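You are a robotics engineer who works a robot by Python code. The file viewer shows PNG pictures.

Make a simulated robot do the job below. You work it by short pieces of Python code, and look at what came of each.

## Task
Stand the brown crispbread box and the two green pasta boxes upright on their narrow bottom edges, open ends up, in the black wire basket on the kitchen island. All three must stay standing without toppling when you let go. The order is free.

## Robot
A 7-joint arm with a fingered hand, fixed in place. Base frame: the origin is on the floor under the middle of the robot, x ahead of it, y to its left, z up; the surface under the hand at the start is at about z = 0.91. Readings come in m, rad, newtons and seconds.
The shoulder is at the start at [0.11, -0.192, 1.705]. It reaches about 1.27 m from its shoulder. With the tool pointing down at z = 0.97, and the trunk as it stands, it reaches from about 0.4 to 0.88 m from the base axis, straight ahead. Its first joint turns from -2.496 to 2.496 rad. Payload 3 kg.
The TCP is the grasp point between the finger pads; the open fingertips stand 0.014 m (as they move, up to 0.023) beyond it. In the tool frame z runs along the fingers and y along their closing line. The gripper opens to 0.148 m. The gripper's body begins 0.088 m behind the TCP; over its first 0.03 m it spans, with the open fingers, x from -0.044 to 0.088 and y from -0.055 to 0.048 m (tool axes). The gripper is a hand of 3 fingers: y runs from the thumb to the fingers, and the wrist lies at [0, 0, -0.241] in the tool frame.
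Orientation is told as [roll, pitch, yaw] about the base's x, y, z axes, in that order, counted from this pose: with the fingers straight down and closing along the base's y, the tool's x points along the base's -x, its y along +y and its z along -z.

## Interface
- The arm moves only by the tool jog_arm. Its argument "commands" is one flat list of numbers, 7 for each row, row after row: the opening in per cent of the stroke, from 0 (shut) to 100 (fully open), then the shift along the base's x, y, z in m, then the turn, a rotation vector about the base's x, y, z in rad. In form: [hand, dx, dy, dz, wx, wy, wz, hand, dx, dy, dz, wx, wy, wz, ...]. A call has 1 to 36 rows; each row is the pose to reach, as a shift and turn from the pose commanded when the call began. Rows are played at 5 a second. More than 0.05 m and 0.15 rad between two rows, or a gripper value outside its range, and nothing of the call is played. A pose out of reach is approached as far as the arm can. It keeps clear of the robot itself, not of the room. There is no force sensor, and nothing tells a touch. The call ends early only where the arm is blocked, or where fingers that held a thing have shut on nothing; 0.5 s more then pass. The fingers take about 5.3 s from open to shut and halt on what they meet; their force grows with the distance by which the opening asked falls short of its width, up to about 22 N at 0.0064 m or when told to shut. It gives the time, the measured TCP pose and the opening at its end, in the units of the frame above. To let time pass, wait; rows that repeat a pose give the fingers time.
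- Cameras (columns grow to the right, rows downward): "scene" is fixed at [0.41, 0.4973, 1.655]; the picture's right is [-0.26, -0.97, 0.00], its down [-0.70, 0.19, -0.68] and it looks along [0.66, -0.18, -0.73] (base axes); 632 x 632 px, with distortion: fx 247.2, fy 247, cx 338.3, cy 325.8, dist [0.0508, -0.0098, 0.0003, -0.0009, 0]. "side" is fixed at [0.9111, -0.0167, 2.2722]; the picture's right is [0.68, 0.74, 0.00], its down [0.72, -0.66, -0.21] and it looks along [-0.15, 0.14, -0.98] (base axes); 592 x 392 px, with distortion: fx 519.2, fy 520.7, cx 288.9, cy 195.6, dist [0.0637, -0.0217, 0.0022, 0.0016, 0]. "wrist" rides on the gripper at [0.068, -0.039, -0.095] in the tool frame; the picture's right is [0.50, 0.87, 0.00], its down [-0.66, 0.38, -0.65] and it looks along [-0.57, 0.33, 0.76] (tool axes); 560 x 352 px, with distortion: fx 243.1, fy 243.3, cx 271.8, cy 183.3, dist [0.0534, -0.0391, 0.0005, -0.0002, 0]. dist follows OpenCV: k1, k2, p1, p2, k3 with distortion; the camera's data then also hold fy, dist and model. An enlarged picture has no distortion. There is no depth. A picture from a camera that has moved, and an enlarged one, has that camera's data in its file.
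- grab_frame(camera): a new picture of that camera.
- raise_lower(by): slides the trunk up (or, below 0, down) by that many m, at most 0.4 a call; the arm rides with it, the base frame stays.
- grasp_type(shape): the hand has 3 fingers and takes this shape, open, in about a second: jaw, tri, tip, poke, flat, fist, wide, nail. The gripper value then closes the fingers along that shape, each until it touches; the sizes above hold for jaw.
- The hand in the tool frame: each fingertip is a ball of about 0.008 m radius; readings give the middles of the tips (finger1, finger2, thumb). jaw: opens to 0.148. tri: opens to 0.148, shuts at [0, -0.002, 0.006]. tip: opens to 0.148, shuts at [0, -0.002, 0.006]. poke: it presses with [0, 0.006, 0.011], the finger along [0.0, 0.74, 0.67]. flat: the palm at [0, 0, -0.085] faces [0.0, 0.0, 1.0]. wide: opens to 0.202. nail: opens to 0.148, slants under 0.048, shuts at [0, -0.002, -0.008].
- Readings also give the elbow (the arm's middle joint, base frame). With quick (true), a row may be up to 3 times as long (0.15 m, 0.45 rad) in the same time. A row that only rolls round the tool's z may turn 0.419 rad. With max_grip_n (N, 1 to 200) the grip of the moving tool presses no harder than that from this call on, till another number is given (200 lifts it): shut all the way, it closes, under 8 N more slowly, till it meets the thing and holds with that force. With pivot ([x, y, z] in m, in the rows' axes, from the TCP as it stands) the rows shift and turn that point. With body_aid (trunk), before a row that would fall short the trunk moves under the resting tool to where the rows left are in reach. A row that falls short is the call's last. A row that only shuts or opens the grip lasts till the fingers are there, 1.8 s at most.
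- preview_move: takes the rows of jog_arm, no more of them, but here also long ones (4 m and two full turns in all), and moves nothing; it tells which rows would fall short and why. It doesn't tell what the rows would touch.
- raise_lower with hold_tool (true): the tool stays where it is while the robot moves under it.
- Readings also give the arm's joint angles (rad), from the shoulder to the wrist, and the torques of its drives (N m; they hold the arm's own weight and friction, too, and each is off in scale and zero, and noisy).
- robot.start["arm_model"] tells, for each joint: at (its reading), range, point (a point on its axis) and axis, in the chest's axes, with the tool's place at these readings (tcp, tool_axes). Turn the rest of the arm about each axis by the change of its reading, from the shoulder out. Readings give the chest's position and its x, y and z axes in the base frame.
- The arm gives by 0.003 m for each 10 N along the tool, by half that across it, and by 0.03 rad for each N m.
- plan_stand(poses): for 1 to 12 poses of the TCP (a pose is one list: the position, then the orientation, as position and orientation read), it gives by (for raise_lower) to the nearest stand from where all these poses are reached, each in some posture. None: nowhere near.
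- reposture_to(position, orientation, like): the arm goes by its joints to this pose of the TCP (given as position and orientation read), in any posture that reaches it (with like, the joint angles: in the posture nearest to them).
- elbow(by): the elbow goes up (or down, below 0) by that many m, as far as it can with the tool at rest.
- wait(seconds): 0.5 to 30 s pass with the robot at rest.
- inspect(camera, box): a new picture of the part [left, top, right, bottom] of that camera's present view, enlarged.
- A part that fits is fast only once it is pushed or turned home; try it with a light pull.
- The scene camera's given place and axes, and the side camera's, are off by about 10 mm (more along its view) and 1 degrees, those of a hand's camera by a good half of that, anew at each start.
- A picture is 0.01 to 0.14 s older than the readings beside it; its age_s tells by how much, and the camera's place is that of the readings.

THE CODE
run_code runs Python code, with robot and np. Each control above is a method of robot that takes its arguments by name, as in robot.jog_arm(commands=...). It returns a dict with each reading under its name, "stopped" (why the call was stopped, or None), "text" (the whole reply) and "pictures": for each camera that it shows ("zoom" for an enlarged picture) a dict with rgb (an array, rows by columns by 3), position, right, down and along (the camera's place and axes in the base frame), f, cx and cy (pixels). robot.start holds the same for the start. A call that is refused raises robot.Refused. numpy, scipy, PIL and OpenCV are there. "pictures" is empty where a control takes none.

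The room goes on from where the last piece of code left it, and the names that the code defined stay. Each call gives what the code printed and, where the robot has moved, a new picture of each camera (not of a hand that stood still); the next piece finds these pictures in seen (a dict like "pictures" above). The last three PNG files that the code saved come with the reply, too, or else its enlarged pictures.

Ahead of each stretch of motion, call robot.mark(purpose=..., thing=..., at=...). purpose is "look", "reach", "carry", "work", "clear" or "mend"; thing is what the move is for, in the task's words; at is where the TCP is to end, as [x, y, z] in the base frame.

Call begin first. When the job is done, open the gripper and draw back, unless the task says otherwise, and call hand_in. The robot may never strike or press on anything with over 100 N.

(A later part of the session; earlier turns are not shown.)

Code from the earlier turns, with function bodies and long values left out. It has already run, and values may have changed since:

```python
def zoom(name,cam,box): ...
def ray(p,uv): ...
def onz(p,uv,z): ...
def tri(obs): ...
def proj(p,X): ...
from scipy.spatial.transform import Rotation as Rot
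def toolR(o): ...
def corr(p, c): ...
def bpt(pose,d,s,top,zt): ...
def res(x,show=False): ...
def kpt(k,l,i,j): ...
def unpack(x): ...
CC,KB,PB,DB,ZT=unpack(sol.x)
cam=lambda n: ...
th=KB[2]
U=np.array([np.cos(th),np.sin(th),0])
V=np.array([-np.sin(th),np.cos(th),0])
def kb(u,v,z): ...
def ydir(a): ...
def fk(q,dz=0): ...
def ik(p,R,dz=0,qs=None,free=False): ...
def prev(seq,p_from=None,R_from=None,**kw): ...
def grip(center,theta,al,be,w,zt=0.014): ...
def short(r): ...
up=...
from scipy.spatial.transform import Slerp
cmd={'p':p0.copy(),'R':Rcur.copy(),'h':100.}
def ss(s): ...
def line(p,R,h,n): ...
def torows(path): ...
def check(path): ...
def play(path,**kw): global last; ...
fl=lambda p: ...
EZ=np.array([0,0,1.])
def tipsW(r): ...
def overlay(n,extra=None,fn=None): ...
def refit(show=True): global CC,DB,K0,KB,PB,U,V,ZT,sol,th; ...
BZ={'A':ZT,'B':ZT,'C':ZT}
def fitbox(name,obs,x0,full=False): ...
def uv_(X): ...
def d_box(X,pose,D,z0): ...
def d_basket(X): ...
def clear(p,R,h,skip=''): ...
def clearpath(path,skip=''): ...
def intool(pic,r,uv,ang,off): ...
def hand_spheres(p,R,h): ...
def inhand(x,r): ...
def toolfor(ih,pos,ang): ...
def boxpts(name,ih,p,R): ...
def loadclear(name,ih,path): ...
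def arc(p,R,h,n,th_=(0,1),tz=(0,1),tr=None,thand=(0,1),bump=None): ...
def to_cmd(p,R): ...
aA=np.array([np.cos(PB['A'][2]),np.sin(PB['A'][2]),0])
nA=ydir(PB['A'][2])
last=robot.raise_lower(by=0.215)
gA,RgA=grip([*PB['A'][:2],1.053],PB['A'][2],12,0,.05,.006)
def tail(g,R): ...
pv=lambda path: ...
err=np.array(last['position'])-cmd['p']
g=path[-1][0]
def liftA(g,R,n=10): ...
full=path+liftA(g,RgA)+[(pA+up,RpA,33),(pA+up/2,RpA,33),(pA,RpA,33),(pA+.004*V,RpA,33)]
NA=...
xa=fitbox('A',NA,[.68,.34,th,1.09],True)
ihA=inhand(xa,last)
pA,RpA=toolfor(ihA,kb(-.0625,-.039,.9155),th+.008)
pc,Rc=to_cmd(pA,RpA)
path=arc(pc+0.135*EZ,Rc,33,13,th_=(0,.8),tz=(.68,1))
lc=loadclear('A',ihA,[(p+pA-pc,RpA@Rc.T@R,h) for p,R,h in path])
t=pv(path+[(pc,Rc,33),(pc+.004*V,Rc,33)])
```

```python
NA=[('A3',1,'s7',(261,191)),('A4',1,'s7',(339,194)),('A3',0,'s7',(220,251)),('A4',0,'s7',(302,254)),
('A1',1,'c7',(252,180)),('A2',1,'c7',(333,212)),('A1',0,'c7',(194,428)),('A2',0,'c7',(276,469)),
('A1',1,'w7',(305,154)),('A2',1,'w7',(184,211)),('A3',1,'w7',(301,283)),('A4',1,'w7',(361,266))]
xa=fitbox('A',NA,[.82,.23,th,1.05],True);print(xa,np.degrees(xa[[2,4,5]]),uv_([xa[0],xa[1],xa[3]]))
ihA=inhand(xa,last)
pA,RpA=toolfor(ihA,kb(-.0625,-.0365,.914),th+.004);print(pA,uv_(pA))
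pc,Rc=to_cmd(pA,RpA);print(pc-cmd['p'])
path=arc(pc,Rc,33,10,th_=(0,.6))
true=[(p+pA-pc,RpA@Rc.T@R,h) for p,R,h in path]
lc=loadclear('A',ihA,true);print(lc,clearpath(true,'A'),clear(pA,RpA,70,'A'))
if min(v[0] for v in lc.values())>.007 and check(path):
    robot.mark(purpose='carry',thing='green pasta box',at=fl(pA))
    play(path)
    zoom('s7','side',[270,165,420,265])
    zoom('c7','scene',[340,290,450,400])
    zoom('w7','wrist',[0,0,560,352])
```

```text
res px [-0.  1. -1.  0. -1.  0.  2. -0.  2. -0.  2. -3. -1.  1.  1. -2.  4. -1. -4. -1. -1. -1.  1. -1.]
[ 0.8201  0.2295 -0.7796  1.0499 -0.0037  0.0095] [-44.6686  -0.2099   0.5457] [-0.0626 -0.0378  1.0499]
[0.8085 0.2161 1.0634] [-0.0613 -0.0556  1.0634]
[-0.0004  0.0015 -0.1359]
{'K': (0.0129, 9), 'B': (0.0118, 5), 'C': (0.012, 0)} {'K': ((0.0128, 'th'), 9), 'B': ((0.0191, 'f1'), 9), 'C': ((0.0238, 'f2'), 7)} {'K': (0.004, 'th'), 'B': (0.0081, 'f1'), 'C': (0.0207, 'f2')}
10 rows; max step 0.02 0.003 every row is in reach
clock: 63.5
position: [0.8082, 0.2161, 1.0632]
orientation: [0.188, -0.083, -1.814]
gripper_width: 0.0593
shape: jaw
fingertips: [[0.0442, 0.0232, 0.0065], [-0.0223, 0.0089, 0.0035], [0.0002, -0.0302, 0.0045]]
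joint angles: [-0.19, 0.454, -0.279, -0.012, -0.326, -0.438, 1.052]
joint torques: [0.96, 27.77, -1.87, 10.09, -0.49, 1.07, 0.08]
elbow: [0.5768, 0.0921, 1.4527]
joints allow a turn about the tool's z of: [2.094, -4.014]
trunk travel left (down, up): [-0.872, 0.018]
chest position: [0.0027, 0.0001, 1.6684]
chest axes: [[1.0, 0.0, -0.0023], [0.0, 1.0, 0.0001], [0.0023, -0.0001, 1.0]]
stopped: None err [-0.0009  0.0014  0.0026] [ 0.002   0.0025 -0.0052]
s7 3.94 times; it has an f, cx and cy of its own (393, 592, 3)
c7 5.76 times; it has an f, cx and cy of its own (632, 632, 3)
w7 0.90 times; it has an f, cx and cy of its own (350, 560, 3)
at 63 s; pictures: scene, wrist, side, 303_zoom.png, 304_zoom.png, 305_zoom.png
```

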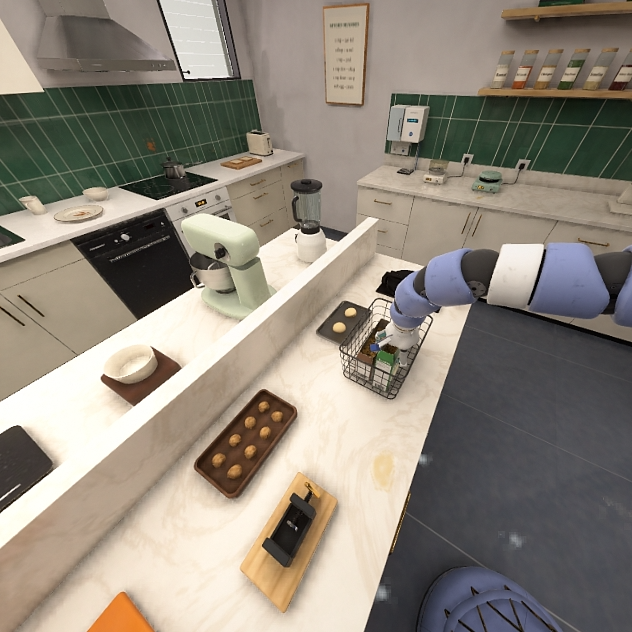

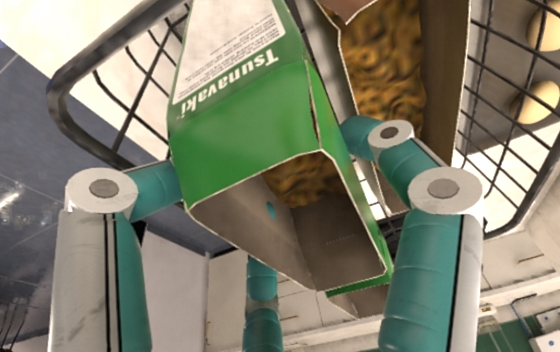

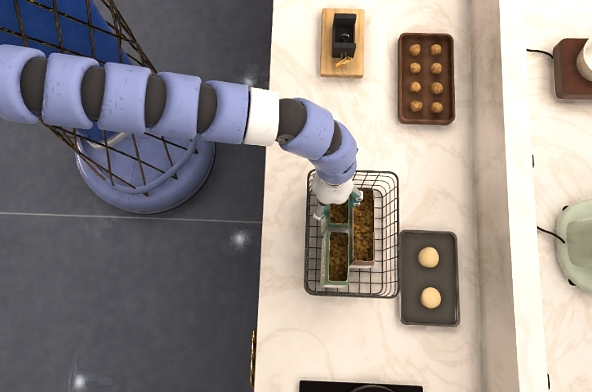

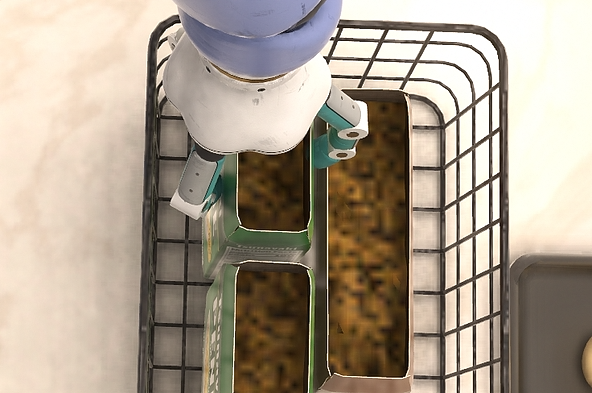

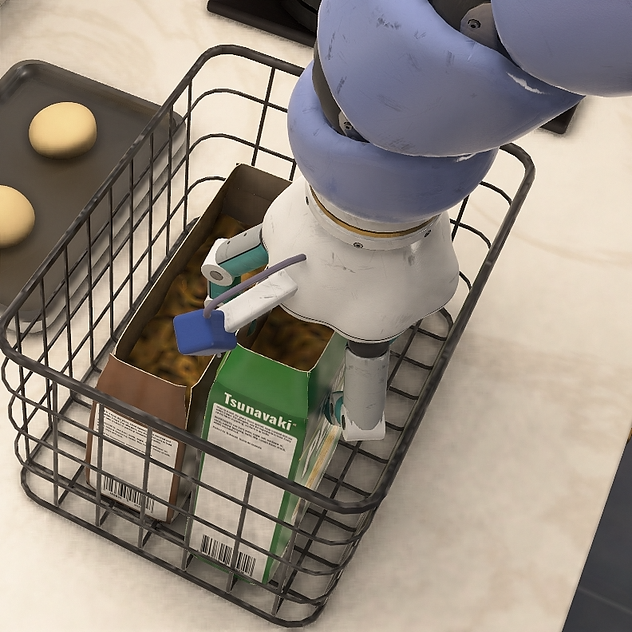

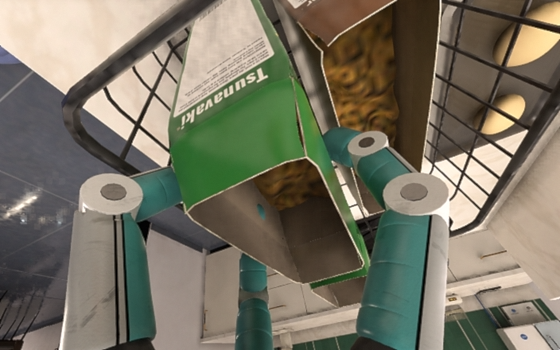

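```python
robot.mark(purpose='clear',thing='green pasta box',at=fl(cmd['p']))
play([(cmd['p'],cmd['R'],69)])
print([uv_(t) for t in tipsW(last)])
X=kb(-.0625,-.0365,0);PB['A']=np.array([X[0],X[1],th]);BZ['A']=.9155
zoom('s7','side',[270,165,420,265]);overlay('s7')
zoom('c7','scene',[340,290,450,400]);overlay('c7')
```

```text
clock: 65.2
position: [0.8085, 0.2163, 1.0639]
orientation: [0.194, -0.082, -1.813]
gripper_width: 0.1041
shape: jaw
fingertips: [[0.0525, 0.0306, 0.0063], [-0.0515, 0.0288, 0.0061], [0.0002, -0.0591, 0.0058]]
joint angles: [-0.194, 0.452, -0.278, -0.012, -0.328, -0.436, 1.051]
joint torques: [0.72, 22.45, -1.85, 5.56, -0.21, 0.41, 0.06]
elbow: [0.5759, 0.0938, 1.4528]
joints allow a turn about the tool's z of: [2.094, -4.014]
trunk travel left (down, up): [-0.872, 0.018]
chest position: [0.0037, 0.0001, 1.669]
chest axes: [[1.0, 0.0, -0.0021], [0.0, 1.0, 0.0002], [0.0021, -0.0002, 1.0]]
stopped: None err [-0.0006  0.0016  0.0033] [ 0.0015 -0.0035 -0.0037]
[array([-0.0618,  0.0055,  1.0593]), array([-0.0097, -0.0841,  1.0677]), array([-0.1095, -0.0858,  1.0469])]
s7 3.94 times; it has an f, cx and cy of its own (393, 592, 3)
c7 5.76 times; it has an f, cx and cy of its own (632, 632, 3)
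at 65 s; pictures: scene, wrist, side, s7_o.png, c7_o.png
```

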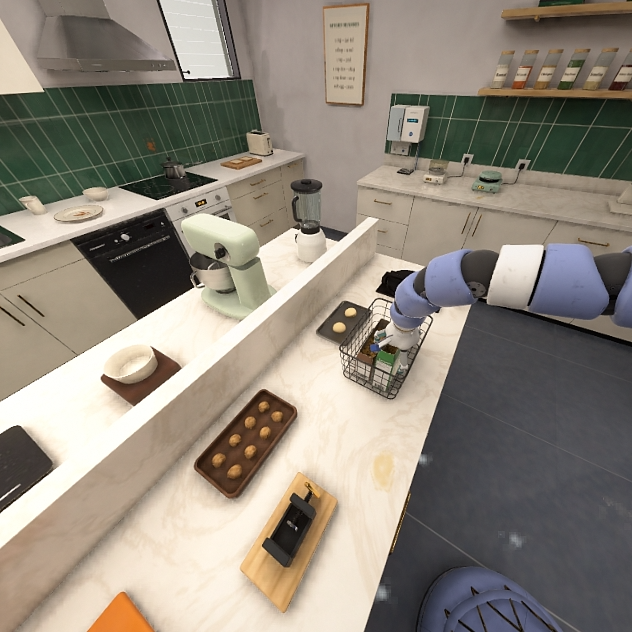

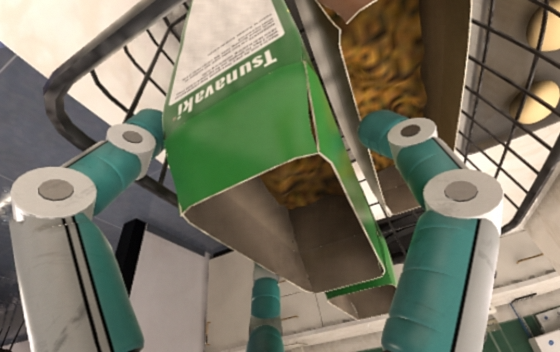

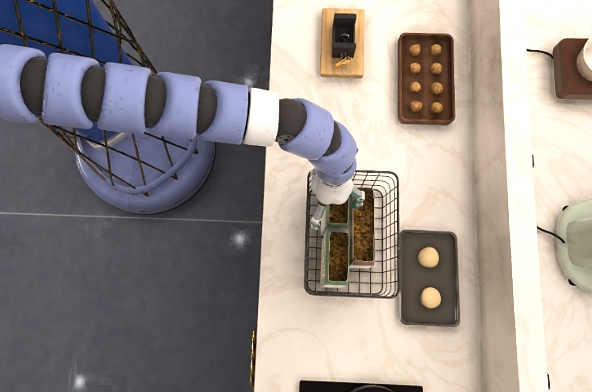

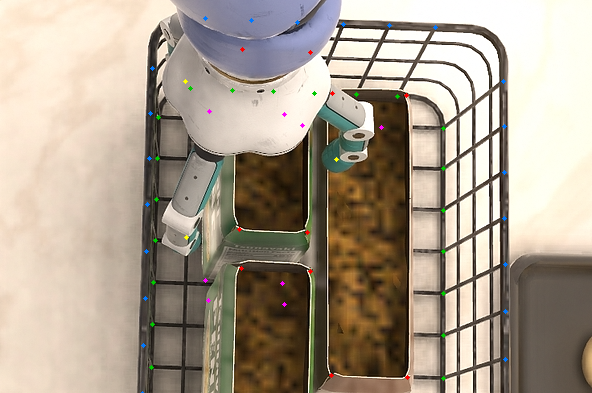

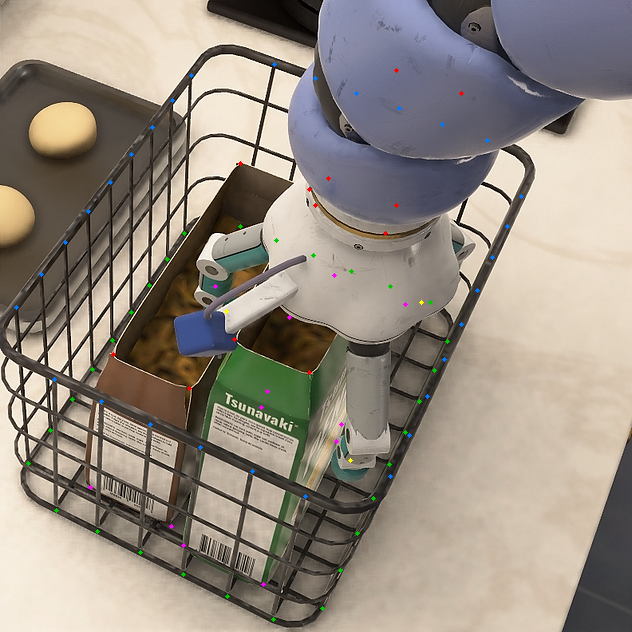

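```python
end=cmd['p']+.21*EZ-.07*U
path=arc(end,cmd['R'],100,11,th_=(.42,1),thand=(.36,.8))
print(clearpath(path))
if check(path):
    robot.mark(purpose='clear',thing='green pasta box',at=fl(end))
    play(path)
    zoom('s7','side',[245,160,465,306])
    zoom('c7','scene',[330,285,450,405])
    zoom('w7','wrist',[100,0,460,226])
```

```text
{'K': ((0.0043, 'th'), 0), 'A': ((0.0063, 'f1'), 0), 'B': ((0.0102, 'f1'), 0), 'C': ((0.0203, 'f2'), 0)}
11 rows; max step 0.031 0.0 every row is in reach
clock: 67.9
position: [0.7587, 0.2638, 1.2711]
orientation: [0.194, -0.083, -1.813]
gripper_width: 0.1477
shape: jaw
fingertips: [[0.0716, 0.0409, 0.0065], [-0.0707, 0.0403, 0.0055], [0.0002, -0.0822, 0.006]]
joint angles: [0.066, 0.532, -0.518, 0.031, -0.19, -0.571, 1.18]
joint torques: [0.42, 17.01, 0.12, 5.44, -0.2, 0.34, 0.05]
elbow: [0.5489, 0.0955, 1.5877]
joints allow a turn about the tool's z of: [2.094, -4.189]
trunk travel left (down, up): [-0.872, 0.018]
chest position: [0.0035, -0.0007, 1.6709]
chest axes: [[1.0, -0.0001, -0.002], [0.0001, 1.0, 0.0002], [0.002, -0.0002, 1.0]]
stopped: None err [-0.0009 -0.0004  0.0005] [ 0.0005 -0.0033 -0.0037]
s7 2.71 times; it has an f, cx and cy of its own (393, 592, 3)
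c7 5.29 times; it has an f, cx and cy of its own (632, 632, 3)
w7 1.56 times; it has an f, cx and cy of its own (350, 560, 3)
at 68 s; pictures: scene, wrist, side, 313_zoom.png, 314_zoom.png, 315_zoom.png
```

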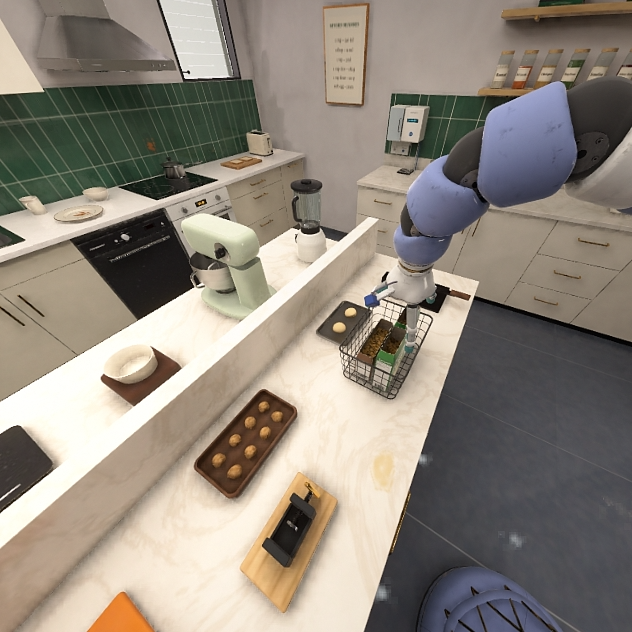

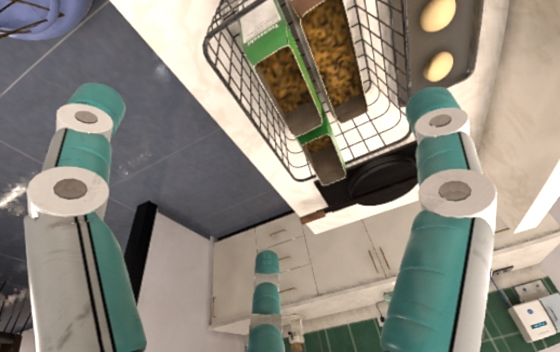

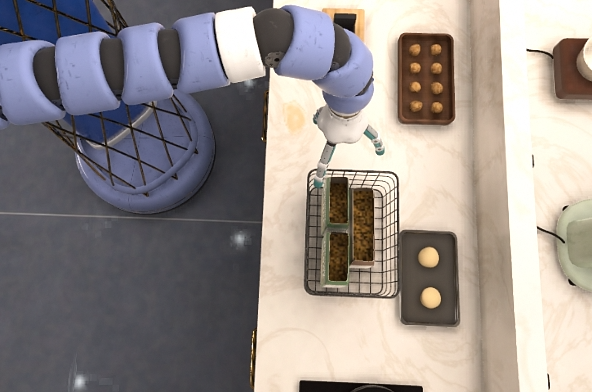

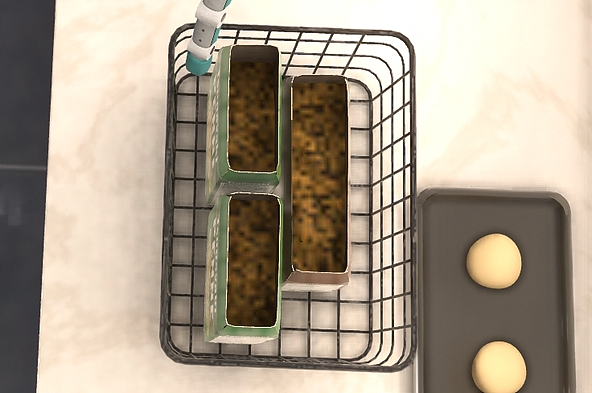

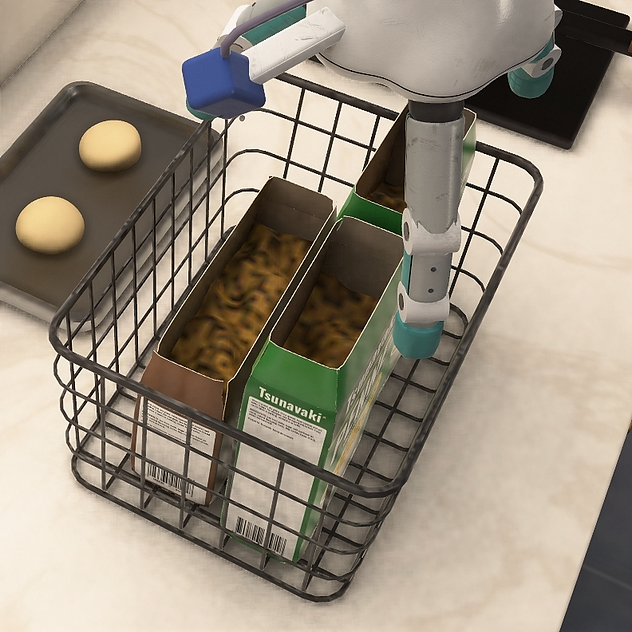

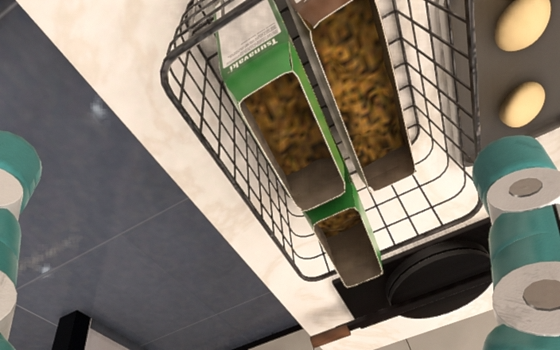

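Request:
hand_in()

```text
Handed in.
```

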